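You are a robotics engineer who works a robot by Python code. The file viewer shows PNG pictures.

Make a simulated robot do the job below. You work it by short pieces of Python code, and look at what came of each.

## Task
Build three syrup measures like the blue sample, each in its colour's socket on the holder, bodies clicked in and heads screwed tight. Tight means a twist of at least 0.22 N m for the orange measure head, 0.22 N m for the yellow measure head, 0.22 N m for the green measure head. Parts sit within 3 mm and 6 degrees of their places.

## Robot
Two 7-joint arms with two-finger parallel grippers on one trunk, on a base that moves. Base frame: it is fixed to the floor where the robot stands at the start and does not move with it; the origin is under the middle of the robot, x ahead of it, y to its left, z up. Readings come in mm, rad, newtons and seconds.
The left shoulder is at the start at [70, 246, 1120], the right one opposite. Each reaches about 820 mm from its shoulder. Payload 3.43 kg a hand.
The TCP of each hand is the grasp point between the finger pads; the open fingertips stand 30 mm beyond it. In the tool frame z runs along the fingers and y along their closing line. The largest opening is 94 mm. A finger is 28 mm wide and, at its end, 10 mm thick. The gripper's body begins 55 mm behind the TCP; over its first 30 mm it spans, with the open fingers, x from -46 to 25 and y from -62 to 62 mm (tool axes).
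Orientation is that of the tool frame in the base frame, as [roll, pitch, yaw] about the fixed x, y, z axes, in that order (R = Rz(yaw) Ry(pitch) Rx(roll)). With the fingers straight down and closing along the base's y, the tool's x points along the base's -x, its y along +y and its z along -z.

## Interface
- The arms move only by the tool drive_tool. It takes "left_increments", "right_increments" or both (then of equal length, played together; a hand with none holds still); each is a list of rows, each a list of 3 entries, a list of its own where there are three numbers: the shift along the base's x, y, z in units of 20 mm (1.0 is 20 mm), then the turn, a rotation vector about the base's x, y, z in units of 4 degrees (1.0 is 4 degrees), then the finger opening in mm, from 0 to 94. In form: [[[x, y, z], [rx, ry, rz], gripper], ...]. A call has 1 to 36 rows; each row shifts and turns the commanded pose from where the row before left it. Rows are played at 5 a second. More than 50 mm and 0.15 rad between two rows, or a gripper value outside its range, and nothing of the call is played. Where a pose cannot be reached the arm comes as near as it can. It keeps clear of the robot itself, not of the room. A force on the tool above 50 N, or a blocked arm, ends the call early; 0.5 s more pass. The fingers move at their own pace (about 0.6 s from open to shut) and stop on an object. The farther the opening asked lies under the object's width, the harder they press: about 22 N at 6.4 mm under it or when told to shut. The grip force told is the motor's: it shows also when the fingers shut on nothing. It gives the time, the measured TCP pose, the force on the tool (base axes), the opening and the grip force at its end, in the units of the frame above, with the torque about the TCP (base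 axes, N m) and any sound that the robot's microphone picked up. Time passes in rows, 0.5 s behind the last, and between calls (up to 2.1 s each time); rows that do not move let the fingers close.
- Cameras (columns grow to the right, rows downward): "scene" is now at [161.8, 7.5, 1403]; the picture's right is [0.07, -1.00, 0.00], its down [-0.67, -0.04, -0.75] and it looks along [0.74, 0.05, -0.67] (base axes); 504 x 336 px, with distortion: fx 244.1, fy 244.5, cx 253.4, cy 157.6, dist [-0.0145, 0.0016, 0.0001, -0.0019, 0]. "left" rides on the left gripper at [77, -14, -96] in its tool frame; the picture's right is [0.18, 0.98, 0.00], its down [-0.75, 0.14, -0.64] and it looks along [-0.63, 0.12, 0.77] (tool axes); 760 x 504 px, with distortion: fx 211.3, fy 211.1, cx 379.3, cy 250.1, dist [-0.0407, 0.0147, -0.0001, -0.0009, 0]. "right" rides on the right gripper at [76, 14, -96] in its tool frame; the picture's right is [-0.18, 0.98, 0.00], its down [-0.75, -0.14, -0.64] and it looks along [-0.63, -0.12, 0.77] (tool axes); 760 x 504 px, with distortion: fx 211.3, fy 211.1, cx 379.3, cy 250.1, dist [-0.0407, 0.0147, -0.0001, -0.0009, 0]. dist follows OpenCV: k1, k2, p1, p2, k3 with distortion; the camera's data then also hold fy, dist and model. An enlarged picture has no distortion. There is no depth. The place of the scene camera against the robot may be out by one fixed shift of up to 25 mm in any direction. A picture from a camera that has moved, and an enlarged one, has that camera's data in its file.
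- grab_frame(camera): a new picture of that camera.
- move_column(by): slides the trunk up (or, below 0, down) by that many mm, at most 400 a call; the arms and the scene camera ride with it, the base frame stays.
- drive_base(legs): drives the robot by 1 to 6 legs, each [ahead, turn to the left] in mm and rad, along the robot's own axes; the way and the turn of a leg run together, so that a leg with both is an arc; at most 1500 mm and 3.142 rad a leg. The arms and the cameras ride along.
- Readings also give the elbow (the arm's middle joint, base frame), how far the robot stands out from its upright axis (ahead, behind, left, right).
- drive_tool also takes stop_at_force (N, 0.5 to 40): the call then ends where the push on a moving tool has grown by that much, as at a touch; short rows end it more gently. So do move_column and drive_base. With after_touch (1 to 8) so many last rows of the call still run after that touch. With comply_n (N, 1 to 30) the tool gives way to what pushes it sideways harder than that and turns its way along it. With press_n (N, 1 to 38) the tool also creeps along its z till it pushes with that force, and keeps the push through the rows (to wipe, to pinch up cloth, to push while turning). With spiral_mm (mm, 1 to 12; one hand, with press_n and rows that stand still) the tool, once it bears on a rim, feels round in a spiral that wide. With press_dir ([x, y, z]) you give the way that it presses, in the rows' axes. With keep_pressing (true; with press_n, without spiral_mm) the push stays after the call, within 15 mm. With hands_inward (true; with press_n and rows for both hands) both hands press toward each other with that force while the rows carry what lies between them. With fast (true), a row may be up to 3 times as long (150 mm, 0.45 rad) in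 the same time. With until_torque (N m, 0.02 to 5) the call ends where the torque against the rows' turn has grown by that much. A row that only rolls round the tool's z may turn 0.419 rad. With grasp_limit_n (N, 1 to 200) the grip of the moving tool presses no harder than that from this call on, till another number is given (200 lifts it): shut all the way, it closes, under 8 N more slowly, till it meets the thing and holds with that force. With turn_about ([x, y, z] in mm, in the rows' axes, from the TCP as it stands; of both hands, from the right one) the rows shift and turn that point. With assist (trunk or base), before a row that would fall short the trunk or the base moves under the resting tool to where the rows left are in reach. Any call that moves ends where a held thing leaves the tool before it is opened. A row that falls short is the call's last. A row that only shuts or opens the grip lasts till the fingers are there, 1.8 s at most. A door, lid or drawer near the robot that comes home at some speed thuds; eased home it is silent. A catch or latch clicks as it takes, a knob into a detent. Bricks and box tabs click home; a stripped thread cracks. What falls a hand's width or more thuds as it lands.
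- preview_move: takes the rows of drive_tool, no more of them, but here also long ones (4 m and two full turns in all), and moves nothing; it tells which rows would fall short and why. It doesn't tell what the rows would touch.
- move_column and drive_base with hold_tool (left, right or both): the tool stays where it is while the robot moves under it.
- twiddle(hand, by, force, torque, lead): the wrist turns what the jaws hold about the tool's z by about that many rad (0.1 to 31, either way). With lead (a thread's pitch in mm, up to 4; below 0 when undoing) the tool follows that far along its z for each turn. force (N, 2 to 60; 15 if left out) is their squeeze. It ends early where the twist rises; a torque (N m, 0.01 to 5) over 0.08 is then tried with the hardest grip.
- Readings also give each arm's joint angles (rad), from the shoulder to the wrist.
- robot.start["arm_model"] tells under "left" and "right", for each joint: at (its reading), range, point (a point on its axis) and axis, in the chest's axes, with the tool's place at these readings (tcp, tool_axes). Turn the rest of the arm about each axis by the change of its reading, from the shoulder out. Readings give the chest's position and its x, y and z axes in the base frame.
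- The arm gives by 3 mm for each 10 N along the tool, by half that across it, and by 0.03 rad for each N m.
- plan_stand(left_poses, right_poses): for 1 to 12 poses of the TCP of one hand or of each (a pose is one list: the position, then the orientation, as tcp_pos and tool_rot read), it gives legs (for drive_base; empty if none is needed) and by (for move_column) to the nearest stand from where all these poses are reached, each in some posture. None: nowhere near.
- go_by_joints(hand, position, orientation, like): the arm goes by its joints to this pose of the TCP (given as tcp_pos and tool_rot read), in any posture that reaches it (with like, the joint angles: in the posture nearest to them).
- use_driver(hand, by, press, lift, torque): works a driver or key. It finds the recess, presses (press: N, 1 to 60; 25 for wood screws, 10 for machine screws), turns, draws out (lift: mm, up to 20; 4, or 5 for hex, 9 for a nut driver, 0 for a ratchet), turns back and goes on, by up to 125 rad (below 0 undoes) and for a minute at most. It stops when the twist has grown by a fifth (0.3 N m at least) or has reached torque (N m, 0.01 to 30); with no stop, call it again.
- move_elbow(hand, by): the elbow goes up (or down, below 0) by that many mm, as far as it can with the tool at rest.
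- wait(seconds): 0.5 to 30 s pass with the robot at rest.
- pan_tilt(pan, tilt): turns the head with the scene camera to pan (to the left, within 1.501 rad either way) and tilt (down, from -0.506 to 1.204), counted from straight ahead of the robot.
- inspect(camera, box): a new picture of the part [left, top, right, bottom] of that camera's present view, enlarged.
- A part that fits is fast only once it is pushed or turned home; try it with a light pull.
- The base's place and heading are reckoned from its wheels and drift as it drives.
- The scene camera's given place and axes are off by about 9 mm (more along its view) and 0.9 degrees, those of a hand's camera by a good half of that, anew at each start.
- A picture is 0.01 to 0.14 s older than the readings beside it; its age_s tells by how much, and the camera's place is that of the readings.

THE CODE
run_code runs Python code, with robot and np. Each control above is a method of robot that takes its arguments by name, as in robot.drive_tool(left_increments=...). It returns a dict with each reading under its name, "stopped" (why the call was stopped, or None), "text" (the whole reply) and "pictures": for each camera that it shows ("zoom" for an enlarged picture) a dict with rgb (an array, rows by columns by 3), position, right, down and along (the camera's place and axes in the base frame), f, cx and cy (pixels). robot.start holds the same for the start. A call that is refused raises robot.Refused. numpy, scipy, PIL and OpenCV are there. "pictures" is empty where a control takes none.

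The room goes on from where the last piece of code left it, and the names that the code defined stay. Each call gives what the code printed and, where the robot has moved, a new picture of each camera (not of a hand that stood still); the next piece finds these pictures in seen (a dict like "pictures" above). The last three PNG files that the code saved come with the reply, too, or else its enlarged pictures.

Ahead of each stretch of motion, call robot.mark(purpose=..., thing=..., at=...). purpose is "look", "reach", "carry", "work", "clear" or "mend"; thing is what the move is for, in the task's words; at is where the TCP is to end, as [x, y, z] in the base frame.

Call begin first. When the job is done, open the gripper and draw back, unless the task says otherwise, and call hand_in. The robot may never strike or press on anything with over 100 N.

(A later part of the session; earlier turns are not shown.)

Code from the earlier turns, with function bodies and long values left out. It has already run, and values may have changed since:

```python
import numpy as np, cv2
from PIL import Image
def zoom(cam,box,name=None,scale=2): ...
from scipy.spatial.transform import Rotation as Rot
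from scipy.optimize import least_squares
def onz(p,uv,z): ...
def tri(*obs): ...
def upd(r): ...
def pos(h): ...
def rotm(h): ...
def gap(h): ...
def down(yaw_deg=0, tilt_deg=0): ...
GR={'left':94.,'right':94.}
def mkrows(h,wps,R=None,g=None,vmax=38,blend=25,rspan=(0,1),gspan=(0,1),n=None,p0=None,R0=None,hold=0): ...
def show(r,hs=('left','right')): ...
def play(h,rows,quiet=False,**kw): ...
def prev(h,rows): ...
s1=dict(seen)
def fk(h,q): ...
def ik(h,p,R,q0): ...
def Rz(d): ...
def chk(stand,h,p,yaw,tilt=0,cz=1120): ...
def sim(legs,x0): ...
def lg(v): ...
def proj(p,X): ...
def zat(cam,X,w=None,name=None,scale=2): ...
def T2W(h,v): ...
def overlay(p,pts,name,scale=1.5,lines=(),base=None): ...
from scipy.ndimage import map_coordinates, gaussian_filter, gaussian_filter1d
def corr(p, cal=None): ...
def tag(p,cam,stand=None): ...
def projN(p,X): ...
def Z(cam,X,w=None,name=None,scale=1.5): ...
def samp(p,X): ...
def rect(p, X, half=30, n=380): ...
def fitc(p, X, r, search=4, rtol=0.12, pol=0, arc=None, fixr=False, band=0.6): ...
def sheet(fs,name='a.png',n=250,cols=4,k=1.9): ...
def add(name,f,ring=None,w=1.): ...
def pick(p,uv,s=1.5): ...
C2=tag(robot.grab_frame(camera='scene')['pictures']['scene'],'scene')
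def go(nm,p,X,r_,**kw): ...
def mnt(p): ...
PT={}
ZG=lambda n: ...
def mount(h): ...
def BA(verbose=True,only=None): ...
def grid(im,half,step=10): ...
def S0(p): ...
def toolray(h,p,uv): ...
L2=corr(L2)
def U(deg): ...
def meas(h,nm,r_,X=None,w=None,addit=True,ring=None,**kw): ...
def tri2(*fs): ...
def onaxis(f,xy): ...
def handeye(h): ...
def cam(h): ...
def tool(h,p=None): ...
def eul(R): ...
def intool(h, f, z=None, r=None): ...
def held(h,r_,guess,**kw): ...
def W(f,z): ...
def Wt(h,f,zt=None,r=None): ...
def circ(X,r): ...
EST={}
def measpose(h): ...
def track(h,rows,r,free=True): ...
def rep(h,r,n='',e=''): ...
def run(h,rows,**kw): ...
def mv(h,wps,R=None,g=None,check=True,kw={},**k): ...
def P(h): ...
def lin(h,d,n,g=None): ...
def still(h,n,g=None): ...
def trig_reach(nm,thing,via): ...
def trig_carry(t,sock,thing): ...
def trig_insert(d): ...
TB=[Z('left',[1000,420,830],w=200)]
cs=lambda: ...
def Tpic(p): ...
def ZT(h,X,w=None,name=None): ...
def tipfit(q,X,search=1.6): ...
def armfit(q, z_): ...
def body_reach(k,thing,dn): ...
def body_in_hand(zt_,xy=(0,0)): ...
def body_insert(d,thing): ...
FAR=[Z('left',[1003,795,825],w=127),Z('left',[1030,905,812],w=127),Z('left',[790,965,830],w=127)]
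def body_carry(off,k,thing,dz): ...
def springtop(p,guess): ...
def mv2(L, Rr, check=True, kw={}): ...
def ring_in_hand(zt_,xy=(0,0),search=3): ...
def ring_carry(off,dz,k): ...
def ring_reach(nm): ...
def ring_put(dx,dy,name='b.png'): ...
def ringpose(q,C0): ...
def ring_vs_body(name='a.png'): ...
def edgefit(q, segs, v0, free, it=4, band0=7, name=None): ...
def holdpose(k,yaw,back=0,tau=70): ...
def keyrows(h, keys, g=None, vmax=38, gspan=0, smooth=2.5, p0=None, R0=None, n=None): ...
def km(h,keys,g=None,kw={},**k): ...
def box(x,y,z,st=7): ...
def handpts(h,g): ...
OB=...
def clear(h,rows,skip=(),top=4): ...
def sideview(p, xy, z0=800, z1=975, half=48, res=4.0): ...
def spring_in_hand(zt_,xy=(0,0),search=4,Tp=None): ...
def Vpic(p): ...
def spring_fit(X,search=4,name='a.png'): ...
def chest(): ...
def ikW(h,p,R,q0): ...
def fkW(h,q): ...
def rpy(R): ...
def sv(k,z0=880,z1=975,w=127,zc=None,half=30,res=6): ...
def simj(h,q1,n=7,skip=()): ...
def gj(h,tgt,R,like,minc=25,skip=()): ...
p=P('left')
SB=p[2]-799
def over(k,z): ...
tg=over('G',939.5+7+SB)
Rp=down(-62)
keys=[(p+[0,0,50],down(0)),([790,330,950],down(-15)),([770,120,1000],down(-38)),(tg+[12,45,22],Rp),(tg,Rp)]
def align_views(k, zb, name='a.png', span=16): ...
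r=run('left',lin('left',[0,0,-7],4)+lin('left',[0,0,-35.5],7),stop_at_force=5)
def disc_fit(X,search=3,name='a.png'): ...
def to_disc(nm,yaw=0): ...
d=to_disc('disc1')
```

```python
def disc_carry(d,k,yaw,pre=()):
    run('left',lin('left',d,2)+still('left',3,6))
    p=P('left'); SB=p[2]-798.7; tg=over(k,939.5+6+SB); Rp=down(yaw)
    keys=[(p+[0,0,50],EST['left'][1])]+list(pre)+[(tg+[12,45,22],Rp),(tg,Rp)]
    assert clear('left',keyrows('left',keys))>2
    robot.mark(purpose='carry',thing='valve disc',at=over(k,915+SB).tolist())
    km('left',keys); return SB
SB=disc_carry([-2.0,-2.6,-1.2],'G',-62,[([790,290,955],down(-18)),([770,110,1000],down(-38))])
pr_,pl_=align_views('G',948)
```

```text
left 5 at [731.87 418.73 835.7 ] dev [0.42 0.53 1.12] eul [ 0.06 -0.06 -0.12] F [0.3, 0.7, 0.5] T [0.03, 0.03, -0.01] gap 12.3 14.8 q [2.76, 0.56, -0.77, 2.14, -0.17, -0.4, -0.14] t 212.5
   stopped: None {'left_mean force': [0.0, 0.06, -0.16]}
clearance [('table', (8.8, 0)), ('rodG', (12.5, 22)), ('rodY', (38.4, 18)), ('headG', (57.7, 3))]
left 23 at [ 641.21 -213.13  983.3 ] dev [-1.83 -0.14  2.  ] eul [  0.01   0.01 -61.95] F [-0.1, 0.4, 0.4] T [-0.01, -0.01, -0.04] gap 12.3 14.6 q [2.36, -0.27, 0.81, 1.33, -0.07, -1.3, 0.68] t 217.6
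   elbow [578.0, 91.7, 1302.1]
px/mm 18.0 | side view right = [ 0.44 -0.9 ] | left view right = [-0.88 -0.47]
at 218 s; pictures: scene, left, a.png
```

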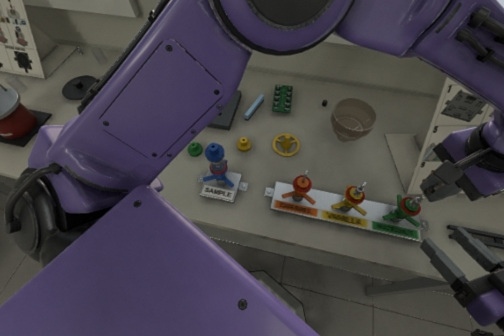

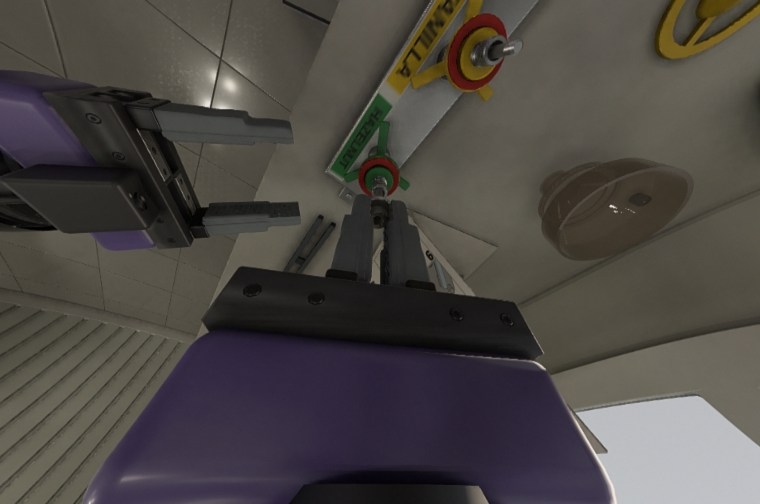

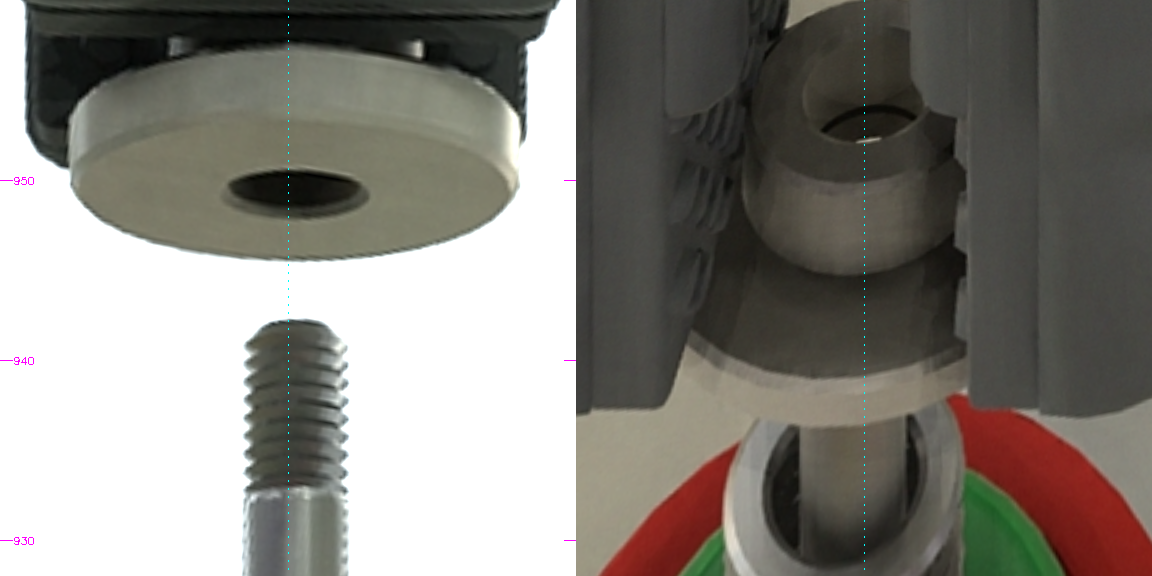

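```python
r=run('left',lin('left',[.48,.26,-4],2)+lin('left',[0,0,-9.7],4),stop_at_force=5)
pr_,pl_=align_views('G',936)
```

```text
left 6 at [ 642.2  -212.79  969.29] dev [ 1.28  0.19 -0.78] eul [  0.02   0.01 -61.93] F [-0.6, 0.3, 1.0] T [0.01, -0.03, -0.03] gap 12.3 14.4 q [2.31, -0.26, 0.83, 1.34, -0.15, -1.28, 0.71] t 219.4
px/mm 18.0 | side view right = [ 0.44 -0.9 ] | left view right = [-0.88 -0.47]
at 219 s; pictures: scene, left, a.png
```

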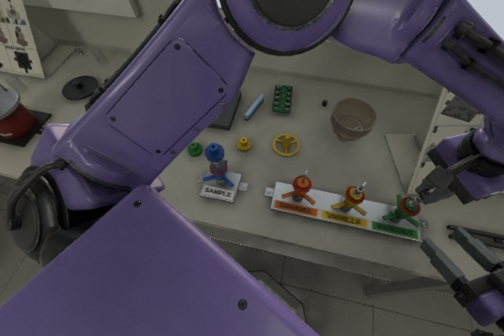

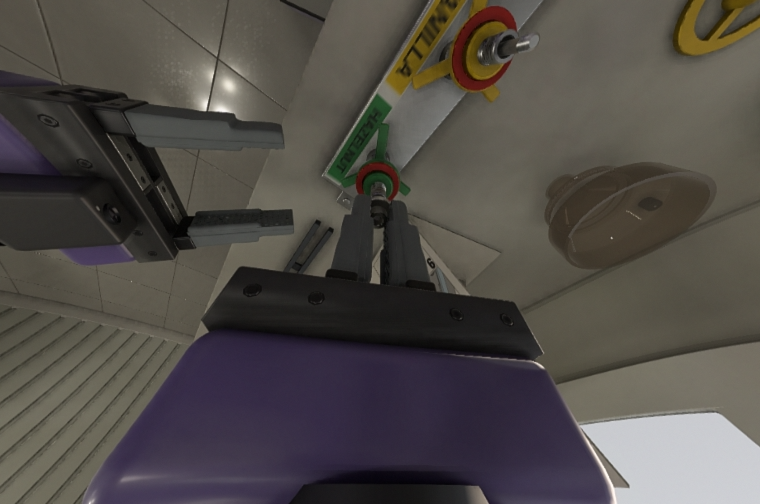

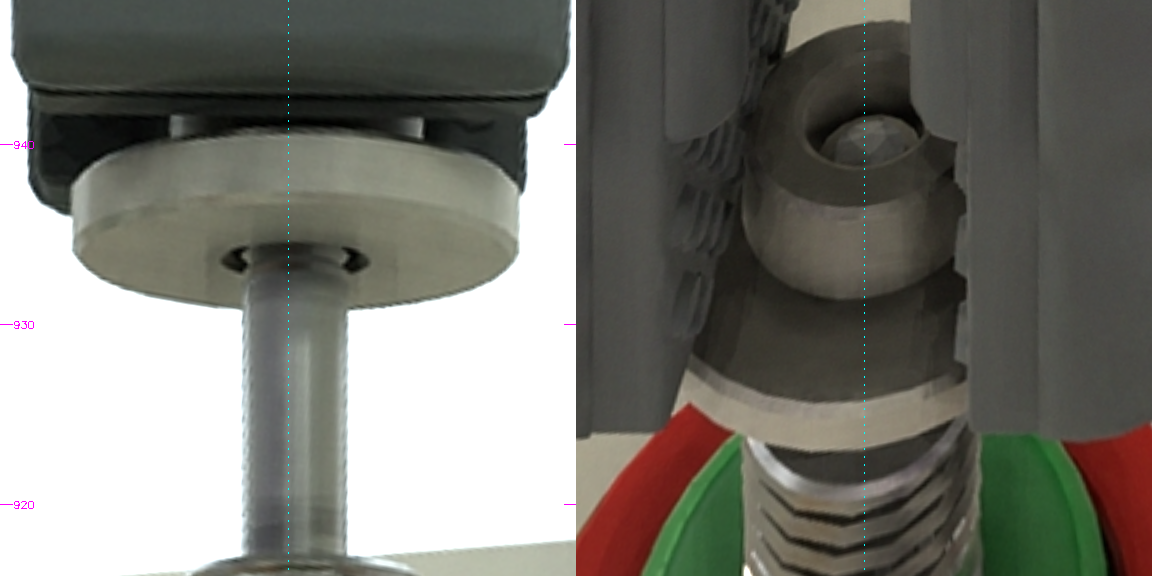

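```python
r=run('left',lin('left',[0,0,-5],3)+lin('left',[0,0,-11],3),stop_at_force=5)
assert not r['stopped']
robot.mark(purpose='clear',thing='valve disc',at=(P('left')+[0,0,50]).tolist())
run('left',still('left',1,34))
def to_disc(nm,yaw=0):
    p=P('left'); g=np.r_[PT[nm][:2]+[-1.5,-1.5],837]
    keys=[(p+[0,0,55],EST['left'][1]),([745,60,1000],down(-38)),([790,290,950],down(-12)),([745,470,915],down(yaw)),(g+[12,0,55],down(yaw)),(g+[0,0,25],down(yaw)),(g,down(yaw))]
    assert clear('left',keyrows('left',keys,34),skip=('rodG','rodY','flangeG','flangeY'))>5
    robot.mark(purpose='reach',thing='valve disc',at=g.tolist())
    km('left',keys,34)
    a,b,c=disc_fit(PT[nm],search=4); return b['X']-tool('left')[0]
d=to_disc('disc2'); print(d)
Image.fromarray(sv('G',870,950)).save('b.png')
```

```text
left 6 at [ 642.26 -213.14  953.27] dev [ 0.15 -0.87 -0.06] eul [  0.04   0.03 -61.88] F [0.6, -0.4, 0.4] T [0.02, 0.0, -0.03] gap 12.3 14.7 q [2.28, -0.27, 0.81, 1.34, -0.17, -1.25, 0.7] t 221.1
left 1 at [ 642.42 -213.35  953.07] dev [ 0.4  -0.52 -0.49] eul [  0.04   0.06 -61.85] F [0.3, -0.4, -0.4] T [-0.02, -0.03, -0.03] gap 34.3 0.1 q [2.28, -0.27, 0.81, 1.34, -0.17, -1.24, 0.7] t 221.6
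   stopped: None {'left_mean force': [-0.22, 0.35, 0.27]}
clearance [('table', (8.0, 27)), ('other', (43.4, 0)), ('rodO', (67.2, 8)), ('trigG', (78.2, 0))]
left 28 at [636.59 505.42 837.38] dev [0.92 0.86 0.94] eul [-0.06  0.05 -0.01] F [0.5, -0.2, -1.0] T [-0.01, -0.01, 0.03] gap 34.3 0.1 q [2.87, 0.57, -1.2, 2.22, 0.3, -0.36, -0.94] t 227.8
   elbow [566.6, 397.8, 1339.0]
hole [638.28 506.27 809.71] 3.63 0.96 boss [638.38 506.27 810.31] 6.38 0.91 foot [637.47 506.19 799.11] 12.11 0.98
[  0.1    0.3  -26.67]
at 228 s; pictures: scene, left, a.png, b.png
```

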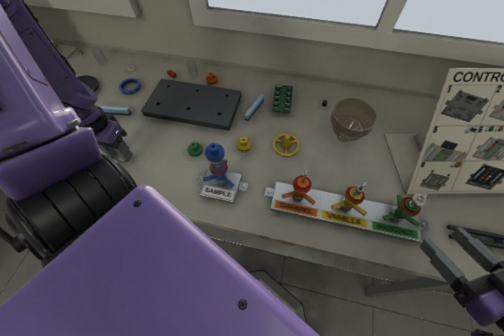

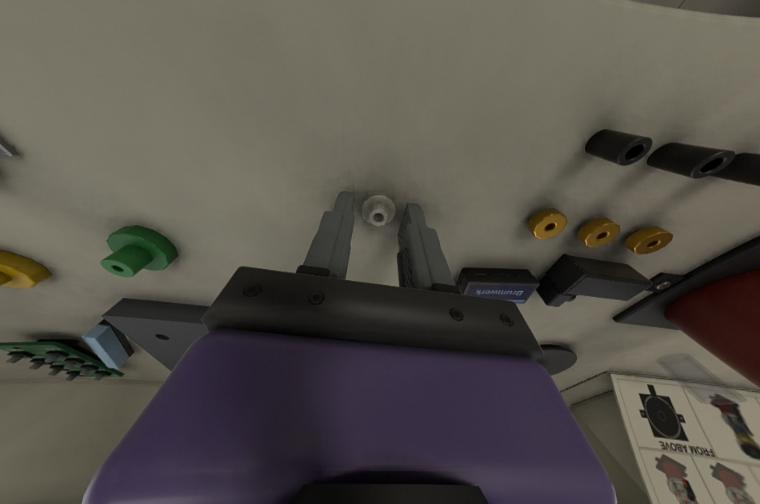

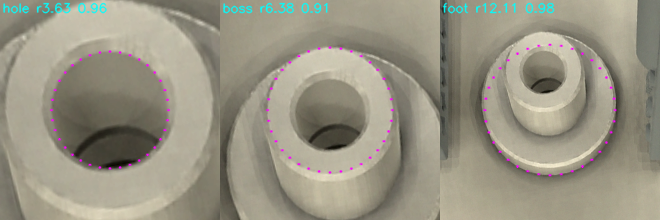

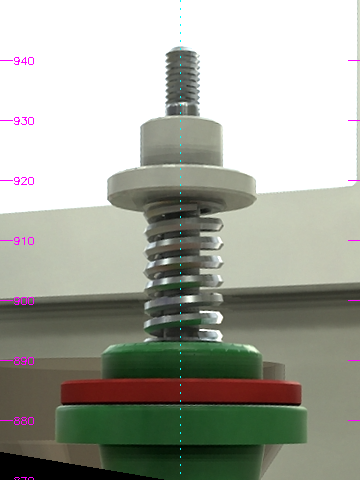

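```python
SB=disc_carry([-.2,.3,-2.6],'Y',-43,[([730,470,920],down(-5)),([790,290,965],down(-18)),([765,110,1000],down(-32))])
pr_,pl_=align_views('Y',948)
```

```text
left 5 at [636.73 506.3  834.65] dev [ 0.83  1.46 -0.31] eul [-0.11  0.1  -0.03] F [-0.2, -0.3, -0.1] T [-0.01, 0.01, 0.0] gap 12.3 22.1 q [2.86, 0.58, -1.19, 2.22, 0.29, -0.35, -0.94] t 229.5
   stopped: None {'left_mean force': [-0.07, 0.17, -0.2]}
clearance [('table', (7.8, 0)), ('rodY', (11.5, 23)), ('rodO', (46.7, 19)), ('flangeY', (60.5, 23))]
left 24 at [639.08 -98.89 981.58] dev [-1.66 -1.83  0.32] eul [  0.07  -0.06 -43.06] F [-0.2, 1.1, 1.3] T [0.02, -0.03, 0.0] gap 12.3 21.9 q [2.7, -0.16, 0.64, 1.84, 0.07, -1.0, 0.71] t 234.9
   elbow [529.9, 153.3, 1368.4]
px/mm 18.0 | side view right = [ 0.74 -0.67] | left view right = [-0.68 -0.73]
at 235 s; pictures: scene, left, a.png
```

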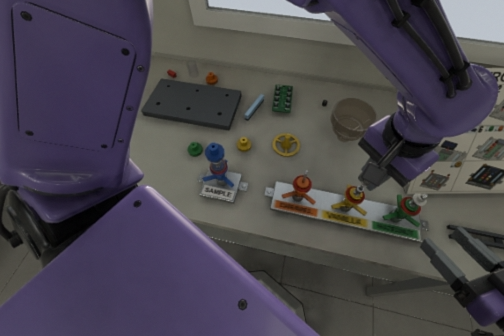

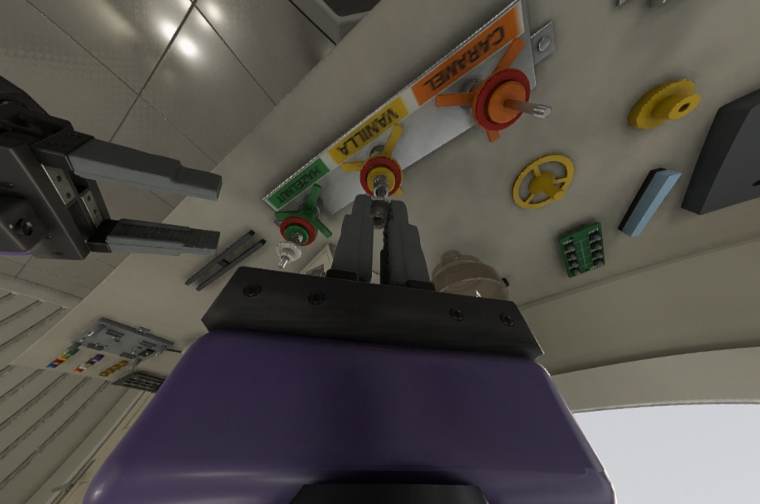

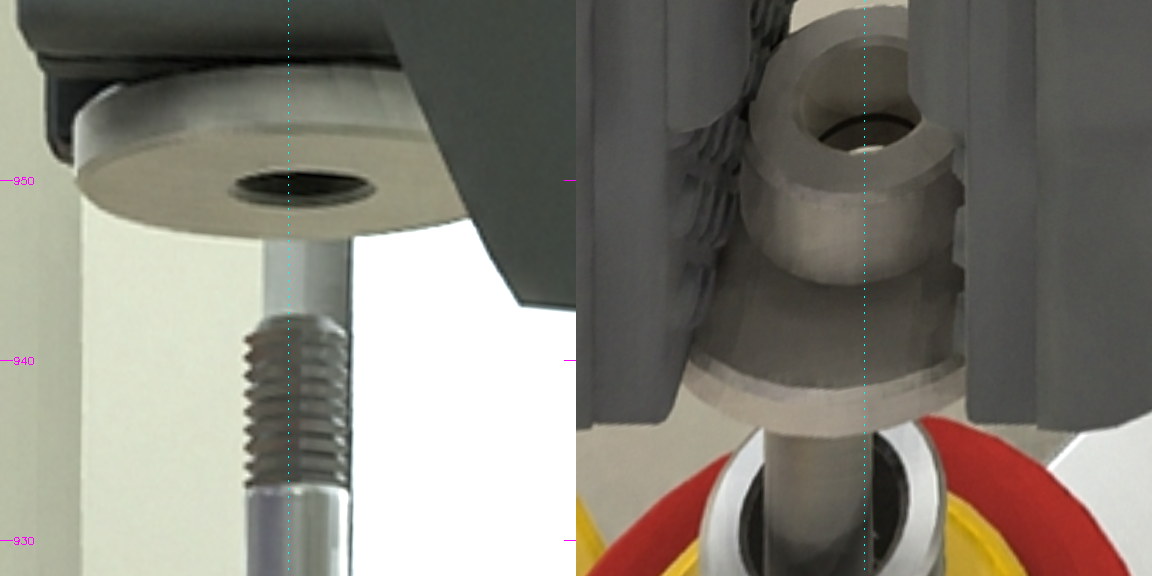

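```python
r=run('left',lin('left',[1.55,1.89,-3],2)+lin('left',[0,0,-10.5],4),stop_at_force=5)
pr_,pl_=align_views('Y',936)
```

```text
left 6 at [640.37 -97.24 967.96] dev [-0.65 -0.6  -0.29] eul [  0.12  -0.1  -43.14] F [-0.4, -0.2, -0.6] T [0.04, -0.03, -0.01] gap 12.3 22.0 q [2.68, -0.17, 0.63, 1.86, 0.05, -0.96, 0.69] t 236.6
px/mm 18.0 | side view right = [ 0.74 -0.67] | left view right = [-0.69 -0.73]
at 237 s; pictures: scene, left, a.png
```

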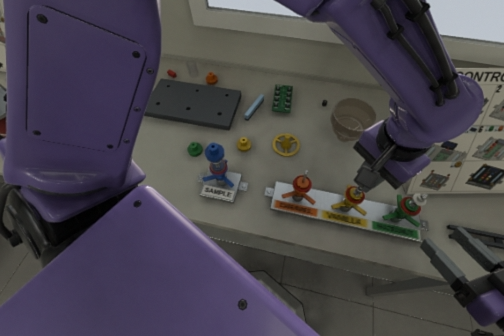

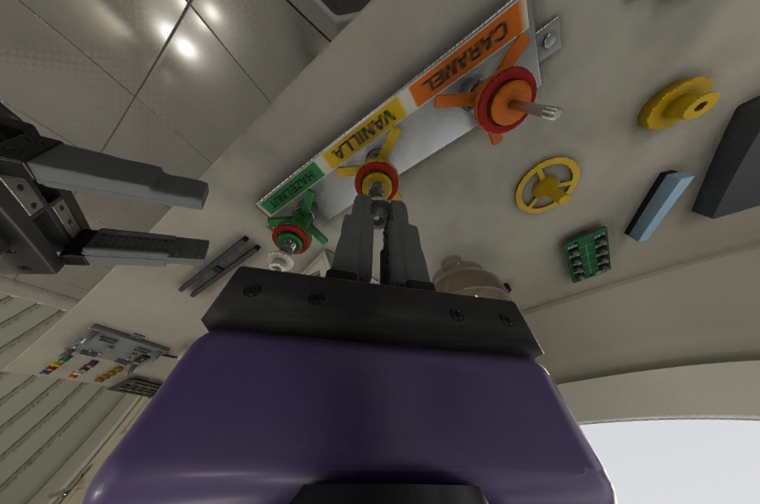

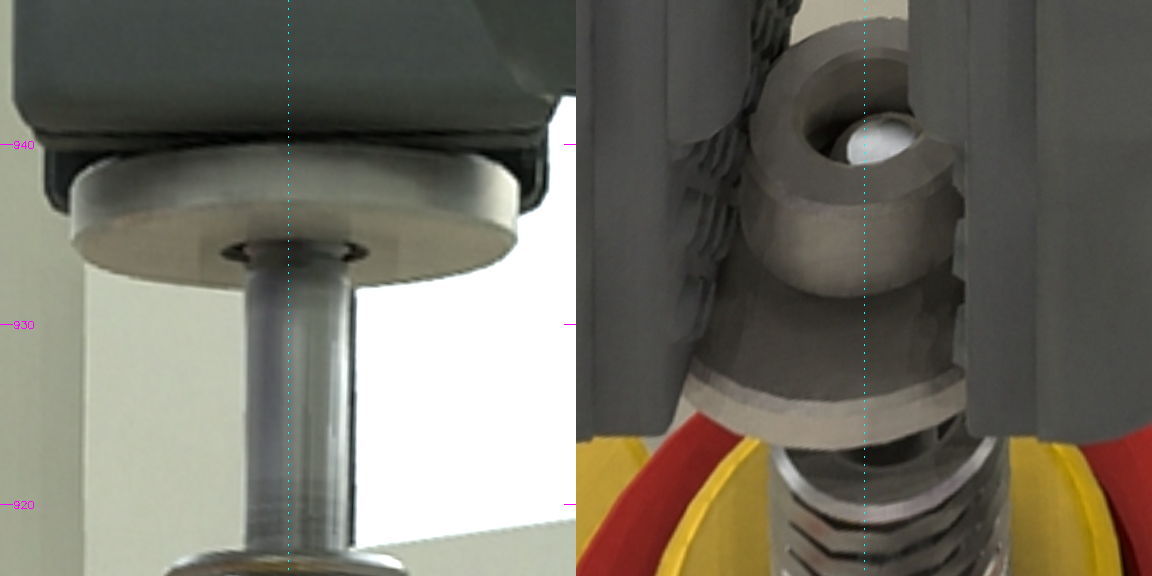

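```python
r=run('left',lin('left',[-.27,-.57,0],1)+lin('left',[0,0,-5],4)+lin('left',[0,0,-11.3],3),stop_at_force=5)
assert not r['stopped']
robot.mark(purpose='clear',thing='valve disc',at=(P('left')+[0,0,50]).tolist())
run('left',still('left',1,56))
# find the near tube from the pictures kept so far
tb=[corr(t) for t in TB[:3]]+[Z('scene',[998,432,825])]
def enh(im,k=4): 
    f=im.astype(np.float32); m=cv2.GaussianBlur(f,(0,0),25); return np.clip(128+(cv2.GaussianBlur(f,(0,0),.8)-m)*k,0,255).astype(np.uint8)
ims=[]
for p_ in (tb[0],tb[2],tb[3]):
    q=dict(p_); q['rgb']=enh(p_['rgb']); ims.append(grid(rect(q,[998,432,799],50,380),50))
Image.fromarray(np.hstack(ims)).save('a.png')
```

```text
left 8 at [639.45 -98.15 951.51] dev [-1.64 -0.86 -0.39] eul [  0.17  -0.13 -43.17] F [-0.3, 0.3, 1.3] T [0.04, 0.01, 0.02] gap 12.3 22.3 q [2.65, -0.19, 0.62, 1.86, 0.04, -0.91, 0.68] t 238.6
left 1 at [638.98 -98.44 951.33] dev [-1.18 -0.72 -0.43] eul [  0.21  -0.13 -43.2 ] F [0.2, -1.9, 0.4] T [-0.02, 0.02, -0.01] gap 55.6 0.1 q [2.65, -0.19, 0.62, 1.86, 0.04, -0.91, 0.68] t 239.4
   stopped: None {'left_mean force': [0.25, 0.08, -0.08]}
at 239 s; pictures: scene, left, a.png
```

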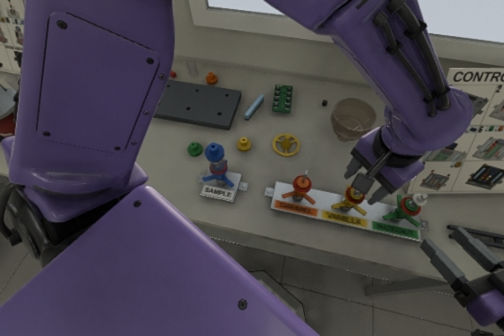

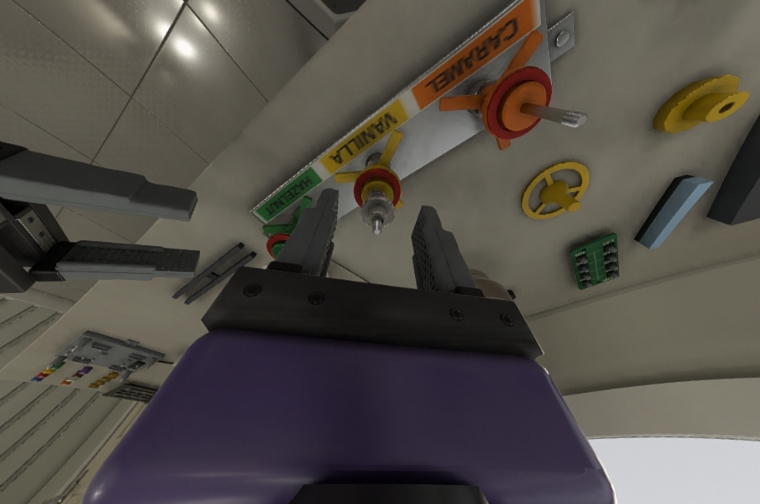

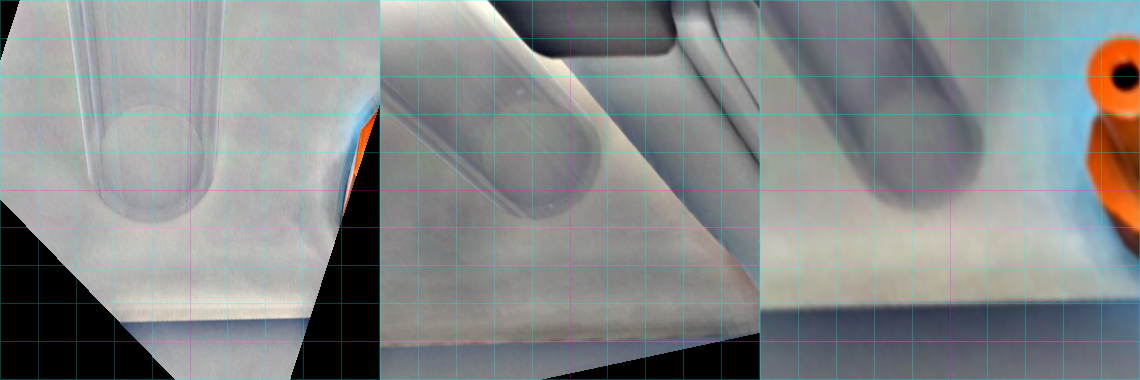

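```python
print('back edge',[onz(corr(FAR[0]),uv,799).round(0) for uv in((100,308),(740,366))],[onz(corr(L2),uv,799).round(0) for uv in((330,279),(600,227))])
sc0=S0(tag(s1['scene'],'scene',0)); sc1=corr(C2)
a=tag(zoom('scene',[100,0,300,70],'a.png',2),'scene')
print('sill corner',tri((sc0,(161,89.5)),(sc1,(196,26))), tri((sc0,(123,87)),(corr(L2),(553,293))) )
Image.fromarray(np.hstack([sv('G',870,950),sv('Y',870,950)])).save('b.png')
```

```text
back edge [array([1067.,  795.,  799.]), array([1056.,  992.,  799.])] [array([1105.,   23.,  799.]), array([1088.,  613.,  799.])]
sill corner (array([1079.92,  447.62,  934.65]), [15.2, 15.2]) (array([ 579.61,  200.52, 1223.1 ]), [72.4, 72.4])
at 239 s; pictures: a.png, b.png
```

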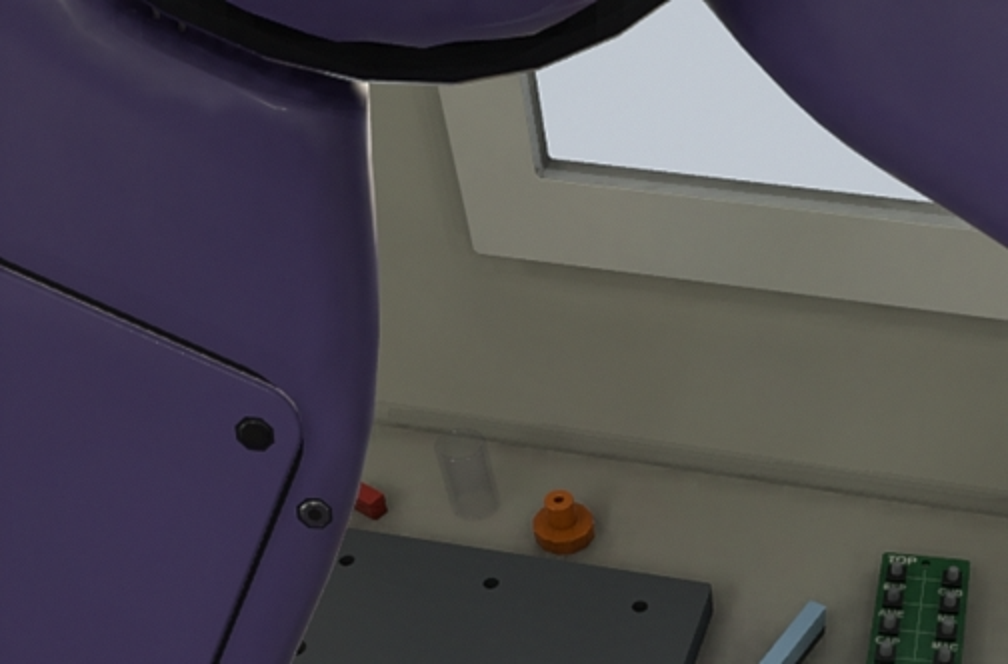

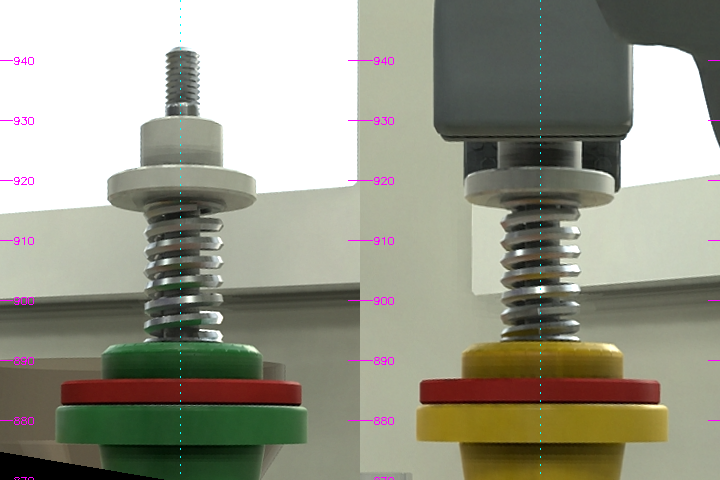

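```python
OB['tube1']=(1007,441.5,17.5,851)
def tube_pose(xy,yaw,tilt,zf=799):
    R=down(yaw,tilt); return np.r_[xy,zf+32]-R@np.array([tilt/5,0,30]),R
g,Rt=tube_pose([1007,441.5],10,15); p=P('left')
keys=[(p+[0,0,55],EST['left'][1]),([760,90,1000],down(-25,5)),(g+[-45,-20,75],Rt),(g+[0,0,35],Rt),(g,Rt)]
assert clear('left',keyrows('left',keys,52),skip=('rodY','flangeY'))>4
robot.mark(purpose='reach',thing='clear tube',at=g.tolist())
r=km('left',keys,52)
def tube_views(xy,zf=799,name='a.png',w=150):
    z=Z('left',np.r_[xy,zf+25],w=w); q=dict(z); q['rgb']=enh(z['rgb'],5)
    Image.fromarray(np.hstack([grid(rect(q,np.r_[xy,zf],25,500),25,5),grid(rect(q,np.r_[xy,zf+51],25,500),25,5)])).save(name); return z,q
z,q=tube_views([1007,441.5]); print(tool('left')[0],g)
```

```text
clearance [('tube1', (7.6, 21)), ('headO', (12.1, 22)), ('table', (29.2, 22)), ('rodO', (57.5, 5))]
left 23 at [1003.15  440.59  861.78] dev [ 2.36 -0.16  2.57] eul [ -0.01 -14.95  10.  ] F [0.2, 0.1, 0.5] T [0.02, -0.02, -0.01] gap 51.7 0.1 q [2.23, 0.8, -0.17, 1.13, -0.2, -0.8, 0.28] t 244.5
   elbow [670.3, 387.1, 1222.8]
[1004.24  440.6   863.25] [1002.21  440.65  860.75]
at 245 s; pictures: scene, left, a.png
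```

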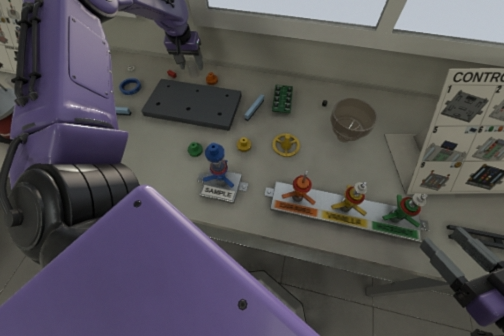

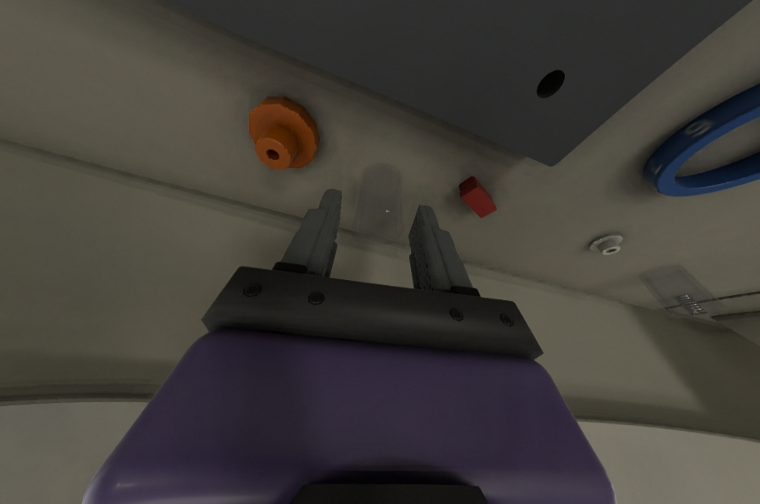

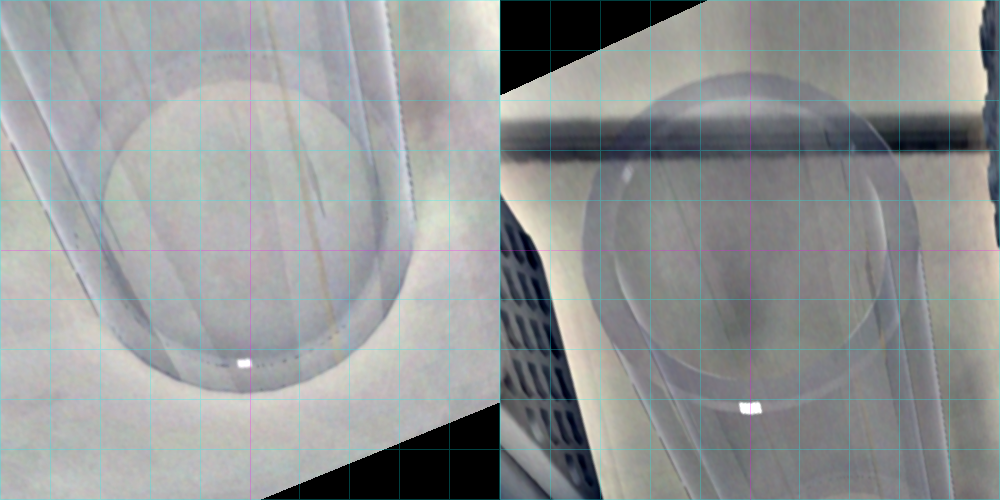

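```python
run('left',lin('left',[.15,.55,0],1,29.5)+still('left',2,29.5))
pt,R=tool('left'); TF=Rt.T@np.array([4.8,.85,-63.4]); print('foot in tool',TF)
z,q=tube_views(pt[:2]+[4.8,.85],pt[2]-63.4,'b.png')
p=P('left'); Rp=down(-62,15); tg=over('G',925)-Rp@TF
keys=[(p+[0,0,45],Rt),([930,380,960],down(0,15)),([790,130,1030],down(-30,15)),(tg+[8,35,48],Rp),(tg+[0,0,38],Rp),(tg,Rp)]
rows=keyrows('left',keys,smooth=1.5); clear('left',rows,skip=('tube1',))
def footpath(rows,F):
    p,R=EST['left']; out=[]
    for row in rows: p=p+np.array(row[0])*20; R=Rot.from_rotvec(np.radians(np.array(row[1])*4)).as_matrix()@R; out.append(p+R@F)
    return np.array(out)
print(footpath(rows,TF)[-10:]-over('G',0))
```

```text
left 3 at [1003.82  441.    862.16] dev [ 1.31 -0.35  0.95] eul [ -0.01 -14.92   9.98] F [0.1, -0.1, 0.4] T [0.0, -0.04, -0.01] gap 34.4 13.5 q [2.23, 0.81, -0.17, 1.13, -0.2, -0.79, 0.28] t 245.7
   stopped: None {'left_mean force': [0.41, 0.03, 0.89]}
foot in tool [11.7  0.  62.5]
clearance [('rodG', (21.4, 24)), ('headO', (23.8, 0)), ('table', (34.2, 0)), ('other', (58.3, 24))]
[[105.01 240.13 968.7 ]
 [ 89.5  207.23 969.39]
 [ 73.97 174.34 970.08]
 [ 57.62 139.73 970.8 ]
 [ 42.07 106.87 971.49]
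 [ 25.69  72.3  972.22]
 [ 11.18  39.32 971.51]
 [  2.25   9.85 961.41]
 [  0.     0.   935.49]
 [  0.     0.   925.  ]]
at 246 s; pictures: scene, left, b.png
```

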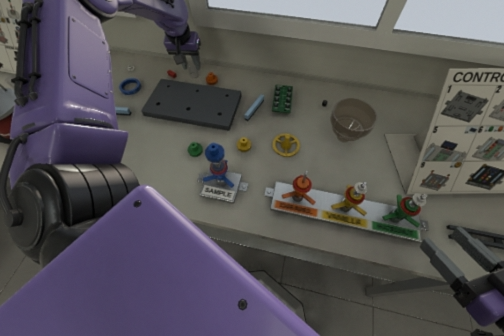

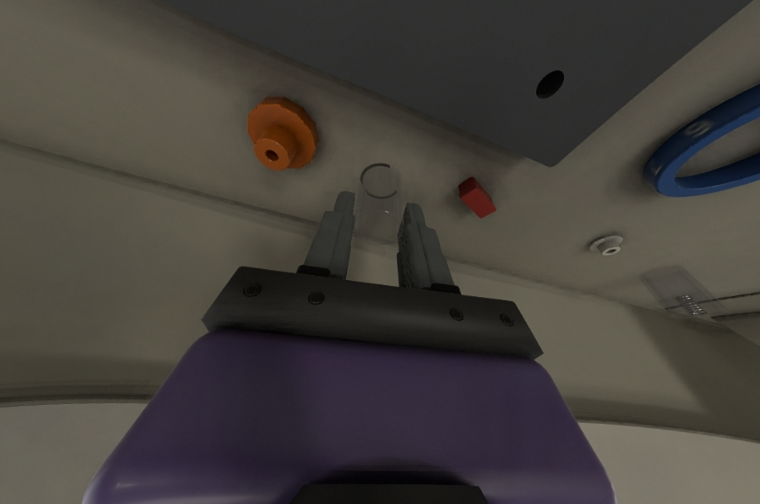

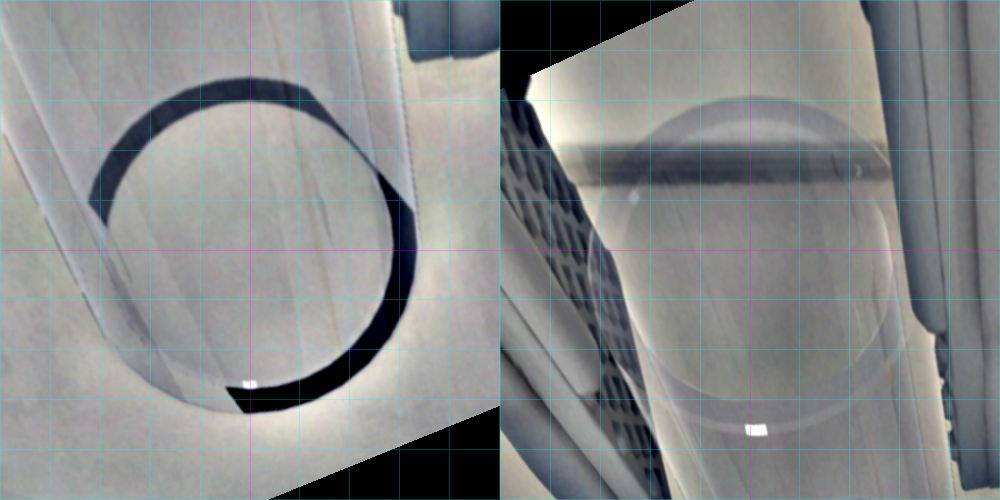

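```python
def ease(h,d,n,g=None):
    w=np.sin(np.pi*(np.arange(n)+.9)/(n+1.3)); w/=w.sum(); return [[(np.array(d,float)*a/20).tolist(),[0,0,0],float(GR[h] if g is None else g)] for a in w]
rows=keyrows('left',keys[:-1],smooth=2)+ease('left',[0,0,-38],5); prev('left',rows)
robot.mark(purpose='carry',thing='clear tube',at=(tg-[0,0,40]).tolist())
r=run('left',rows)
def tube_align(k,zf,name='a.png'):
    xy=PT['sock'+k][:2]; p_=Z('right',np.r_[xy,zf+2]); a=sideview(p_,xy,zf-22,zf+26,24,12)
    pt,R=tool('left'); z=Z('left',np.r_[xy,zf],w=140); q=Tpic(z); Fv=np.diag([-1.,1,-1])@R.T
    c=Fv@(np.r_[xy,zf]-pt); c[1]=0; up=Fv@[0,0,1]
    yy,zz=np.meshgrid(np.arange(24,-24,-1/12),np.arange(40,-56,-1/6)); Pq=c+yy[...,None]*[0,1,0]+zz[...,None]*up
    q['rgb']=np.clip(.55*enh(z['rgb'],4)+.8*z['rgb'],0,255).astype(np.uint8)
    b=np.nan_to_num(samp(q,Pq)).astype(np.uint8).copy()
    for y in range(0,b.shape[0],8): b[y:y+2,288]=(0,255,255)
    Image.fromarray(np.hstack([a[:576,:576],b[:576,:576]])).save(name)
    dd=xy-p_['position'][:2]; dd/=np.linalg.norm(dd); print('12 px/mm | side view right =',np.round([dd[1],-dd[0]],2),'| left view right =',np.round(-R[:2,1],2))
tube_align('G',925)
```

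```text
every row is in reach
left 29 at [ 639.2  -208.42  987.52] dev [-1.12  0.88 -2.19] eul [ -0.08 -15.02 -61.91] F [-0.2, 0.0, -0.5] T [0.0, 0.01, -0.01] gap 34.4 13.6 q [2.1, 0.08, 1.19, 1.63, -0.88, -1.24, 1.13] t 253.4
12 px/mm | side view right = [ 0.44 -0.9 ] | left view right = [-0.88 -0.47]
at 253 s; pictures: scene, left, a.png
```

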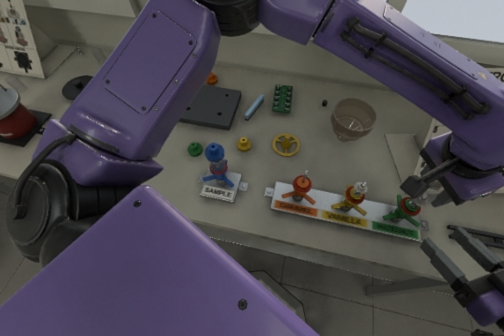

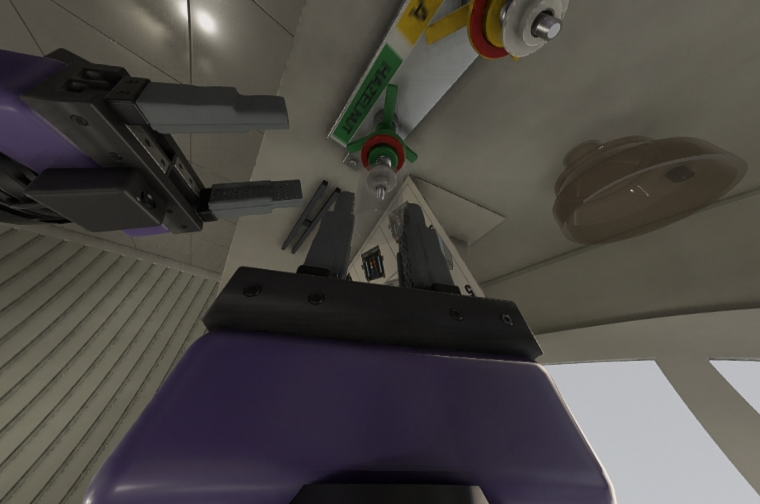

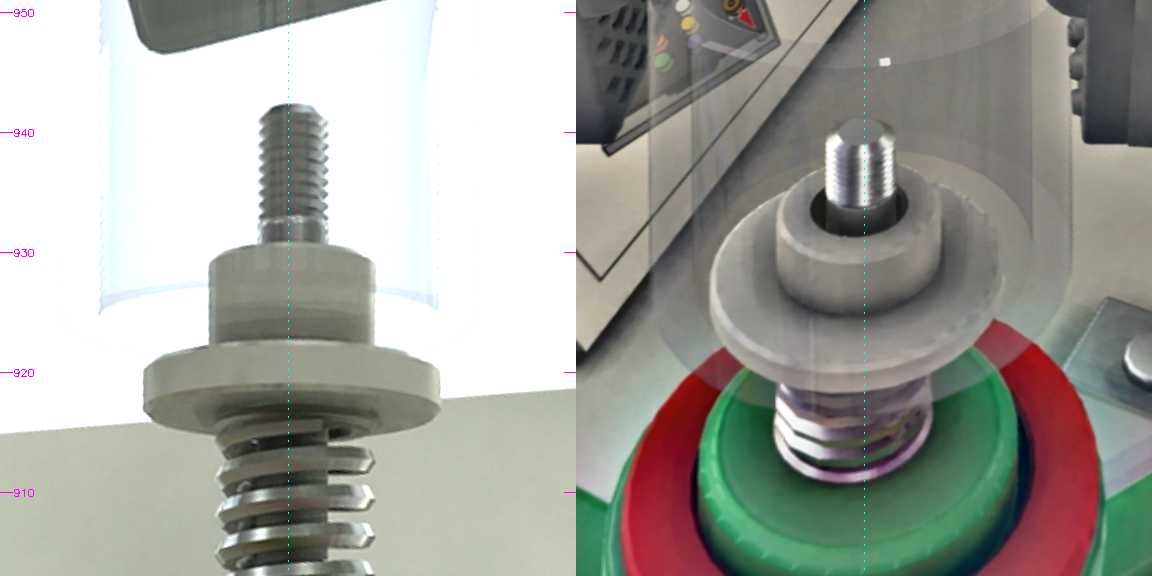

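```python
r=run('left',lin('left',[.8,-1.65,0],1)+lin('left',[0,0,-28.5],6),stop_at_force=5)
tube_align('G',895)
```

```text
left 7 at [ 640.34 -209.6   958.98] dev [ 0.86  1.18 -0.1 ] eul [ -0.13 -15.06 -61.85] F [-0.2, -0.4, -0.2] T [0.03, 0.03, 0.02] gap 34.4 13.3 q [2.07, 0.06, 1.15, 1.63, -0.94, -1.18, 1.13] t 255.4
12 px/mm | side view right = [ 0.44 -0.9 ] | left view right = [-0.88 -0.47]
at 255 s; pictures: scene, left, a.png
```

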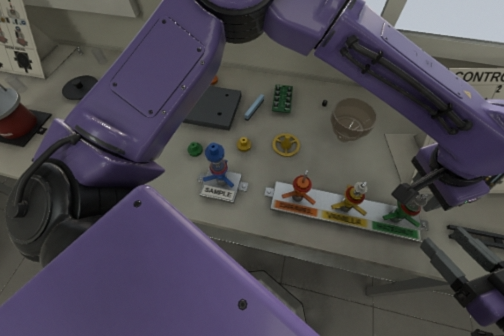

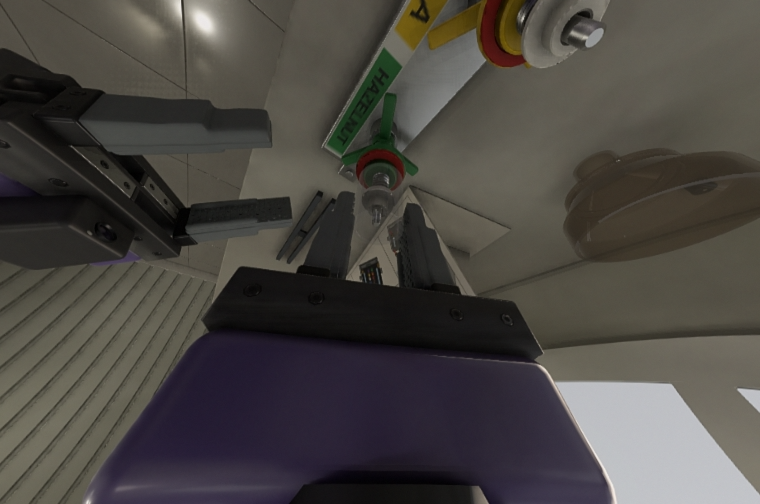

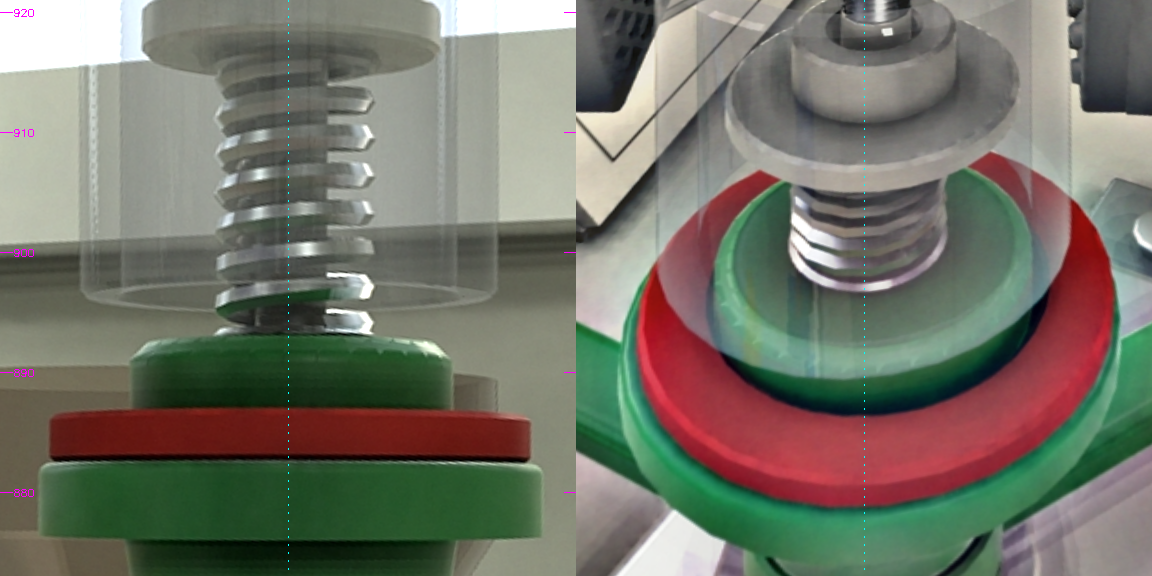

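```python
r=run('left',lin('left',[-.55,-.5,0],1)+lin('left',[0,0,-10.5],7),stop_at_force=4)
Image.fromarray(sv('G',865,955,w=160,res=7)).save('a.png')
```

```text
left 8 at [ 639.67 -210.06  948.54] dev [-0.31  0.1   0.15] eul [ -0.14 -15.08 -61.8 ] F [-0.7, 0.5, 1.5] T [0.02, -0.05, 0.02] gap 34.4 13.1 q [2.04, 0.05, 1.14, 1.63, -0.97, -1.17, 1.14] t 257.4
at 257 s; pictures: scene, left, a.png
```

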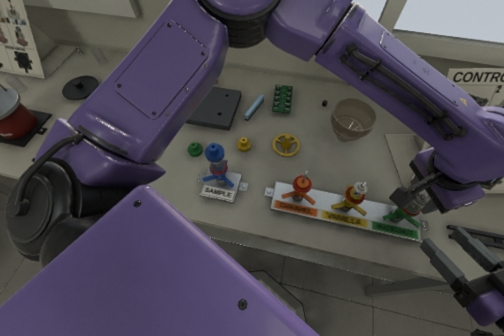

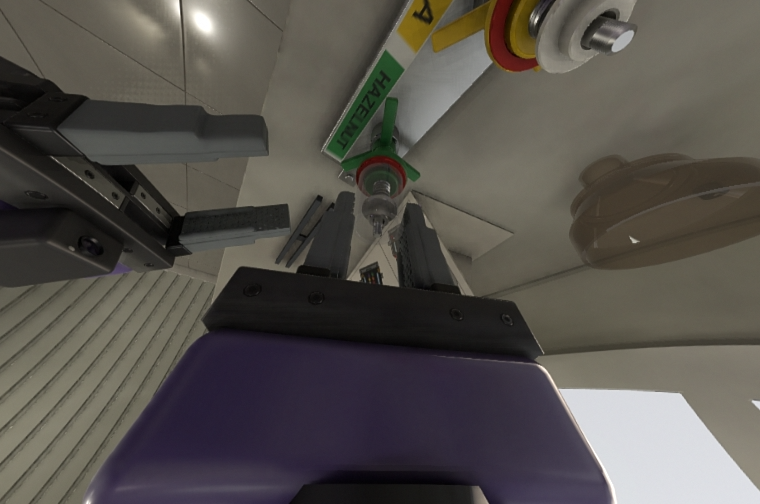

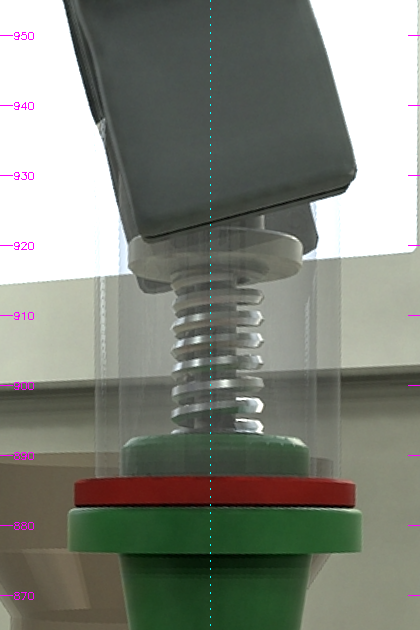

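```python
def polyfit(p,X,search=3,a0=0,a1=360):
    # 12-sided flange: centre and the direction of one flat's normal (degrees, modulo 30)
    c=fitc(p,X,21.6,search=search,rtol=.04,band=.8,arc=(a0,a1)); C=c['X']
    th=np.radians(np.arange(a0,a1,1.)); rr=np.arange(19.5,24,.05); Pt=C+np.stack([np.cos(th)[:,None]*rr,np.sin(th)[:,None]*rr,0*th[:,None]*rr],-1)
    I=np.log(np.nan_to_num(samp(p,Pt))+25); G=np.linalg.norm(gaussian_filter1d(I,3,axis=1,order=1),axis=-1); re=rr[G.argmax(1)]
    def f(v): 
        a=(np.degrees(th)-v[3]+15)%30-15; return v[2]/np.cos(np.radians(a))+v[0]*np.cos(th)+v[1]*np.sin(th)-re
    s=min((least_squares(f,[0,0,21.2,a],loss='cauchy',f_scale=.1) for a in range(0,30,5)),key=lambda s:s.cost)
    return C+[s.x[0],s.x[1],0],s.x[2],s.x[3]%30,float((np.abs(s.fun)<.2).mean())
zs_=Z('scene',PT['headG']-[0,0,15]); print(polyfit(zs_,PT['headG']-[0,0,18],5,-70,120))
Image.fromarray(grid(rect(zs_,PT['headG']-[0,0,18],32,400),32)).save('a.png')
```

```text
(array([710.83, 317.31, 808.75]), np.float64(20.176733755137526), np.float64(18.55891194014926), 0.5578947368421052)
at 257 s; pictures: a.png
```

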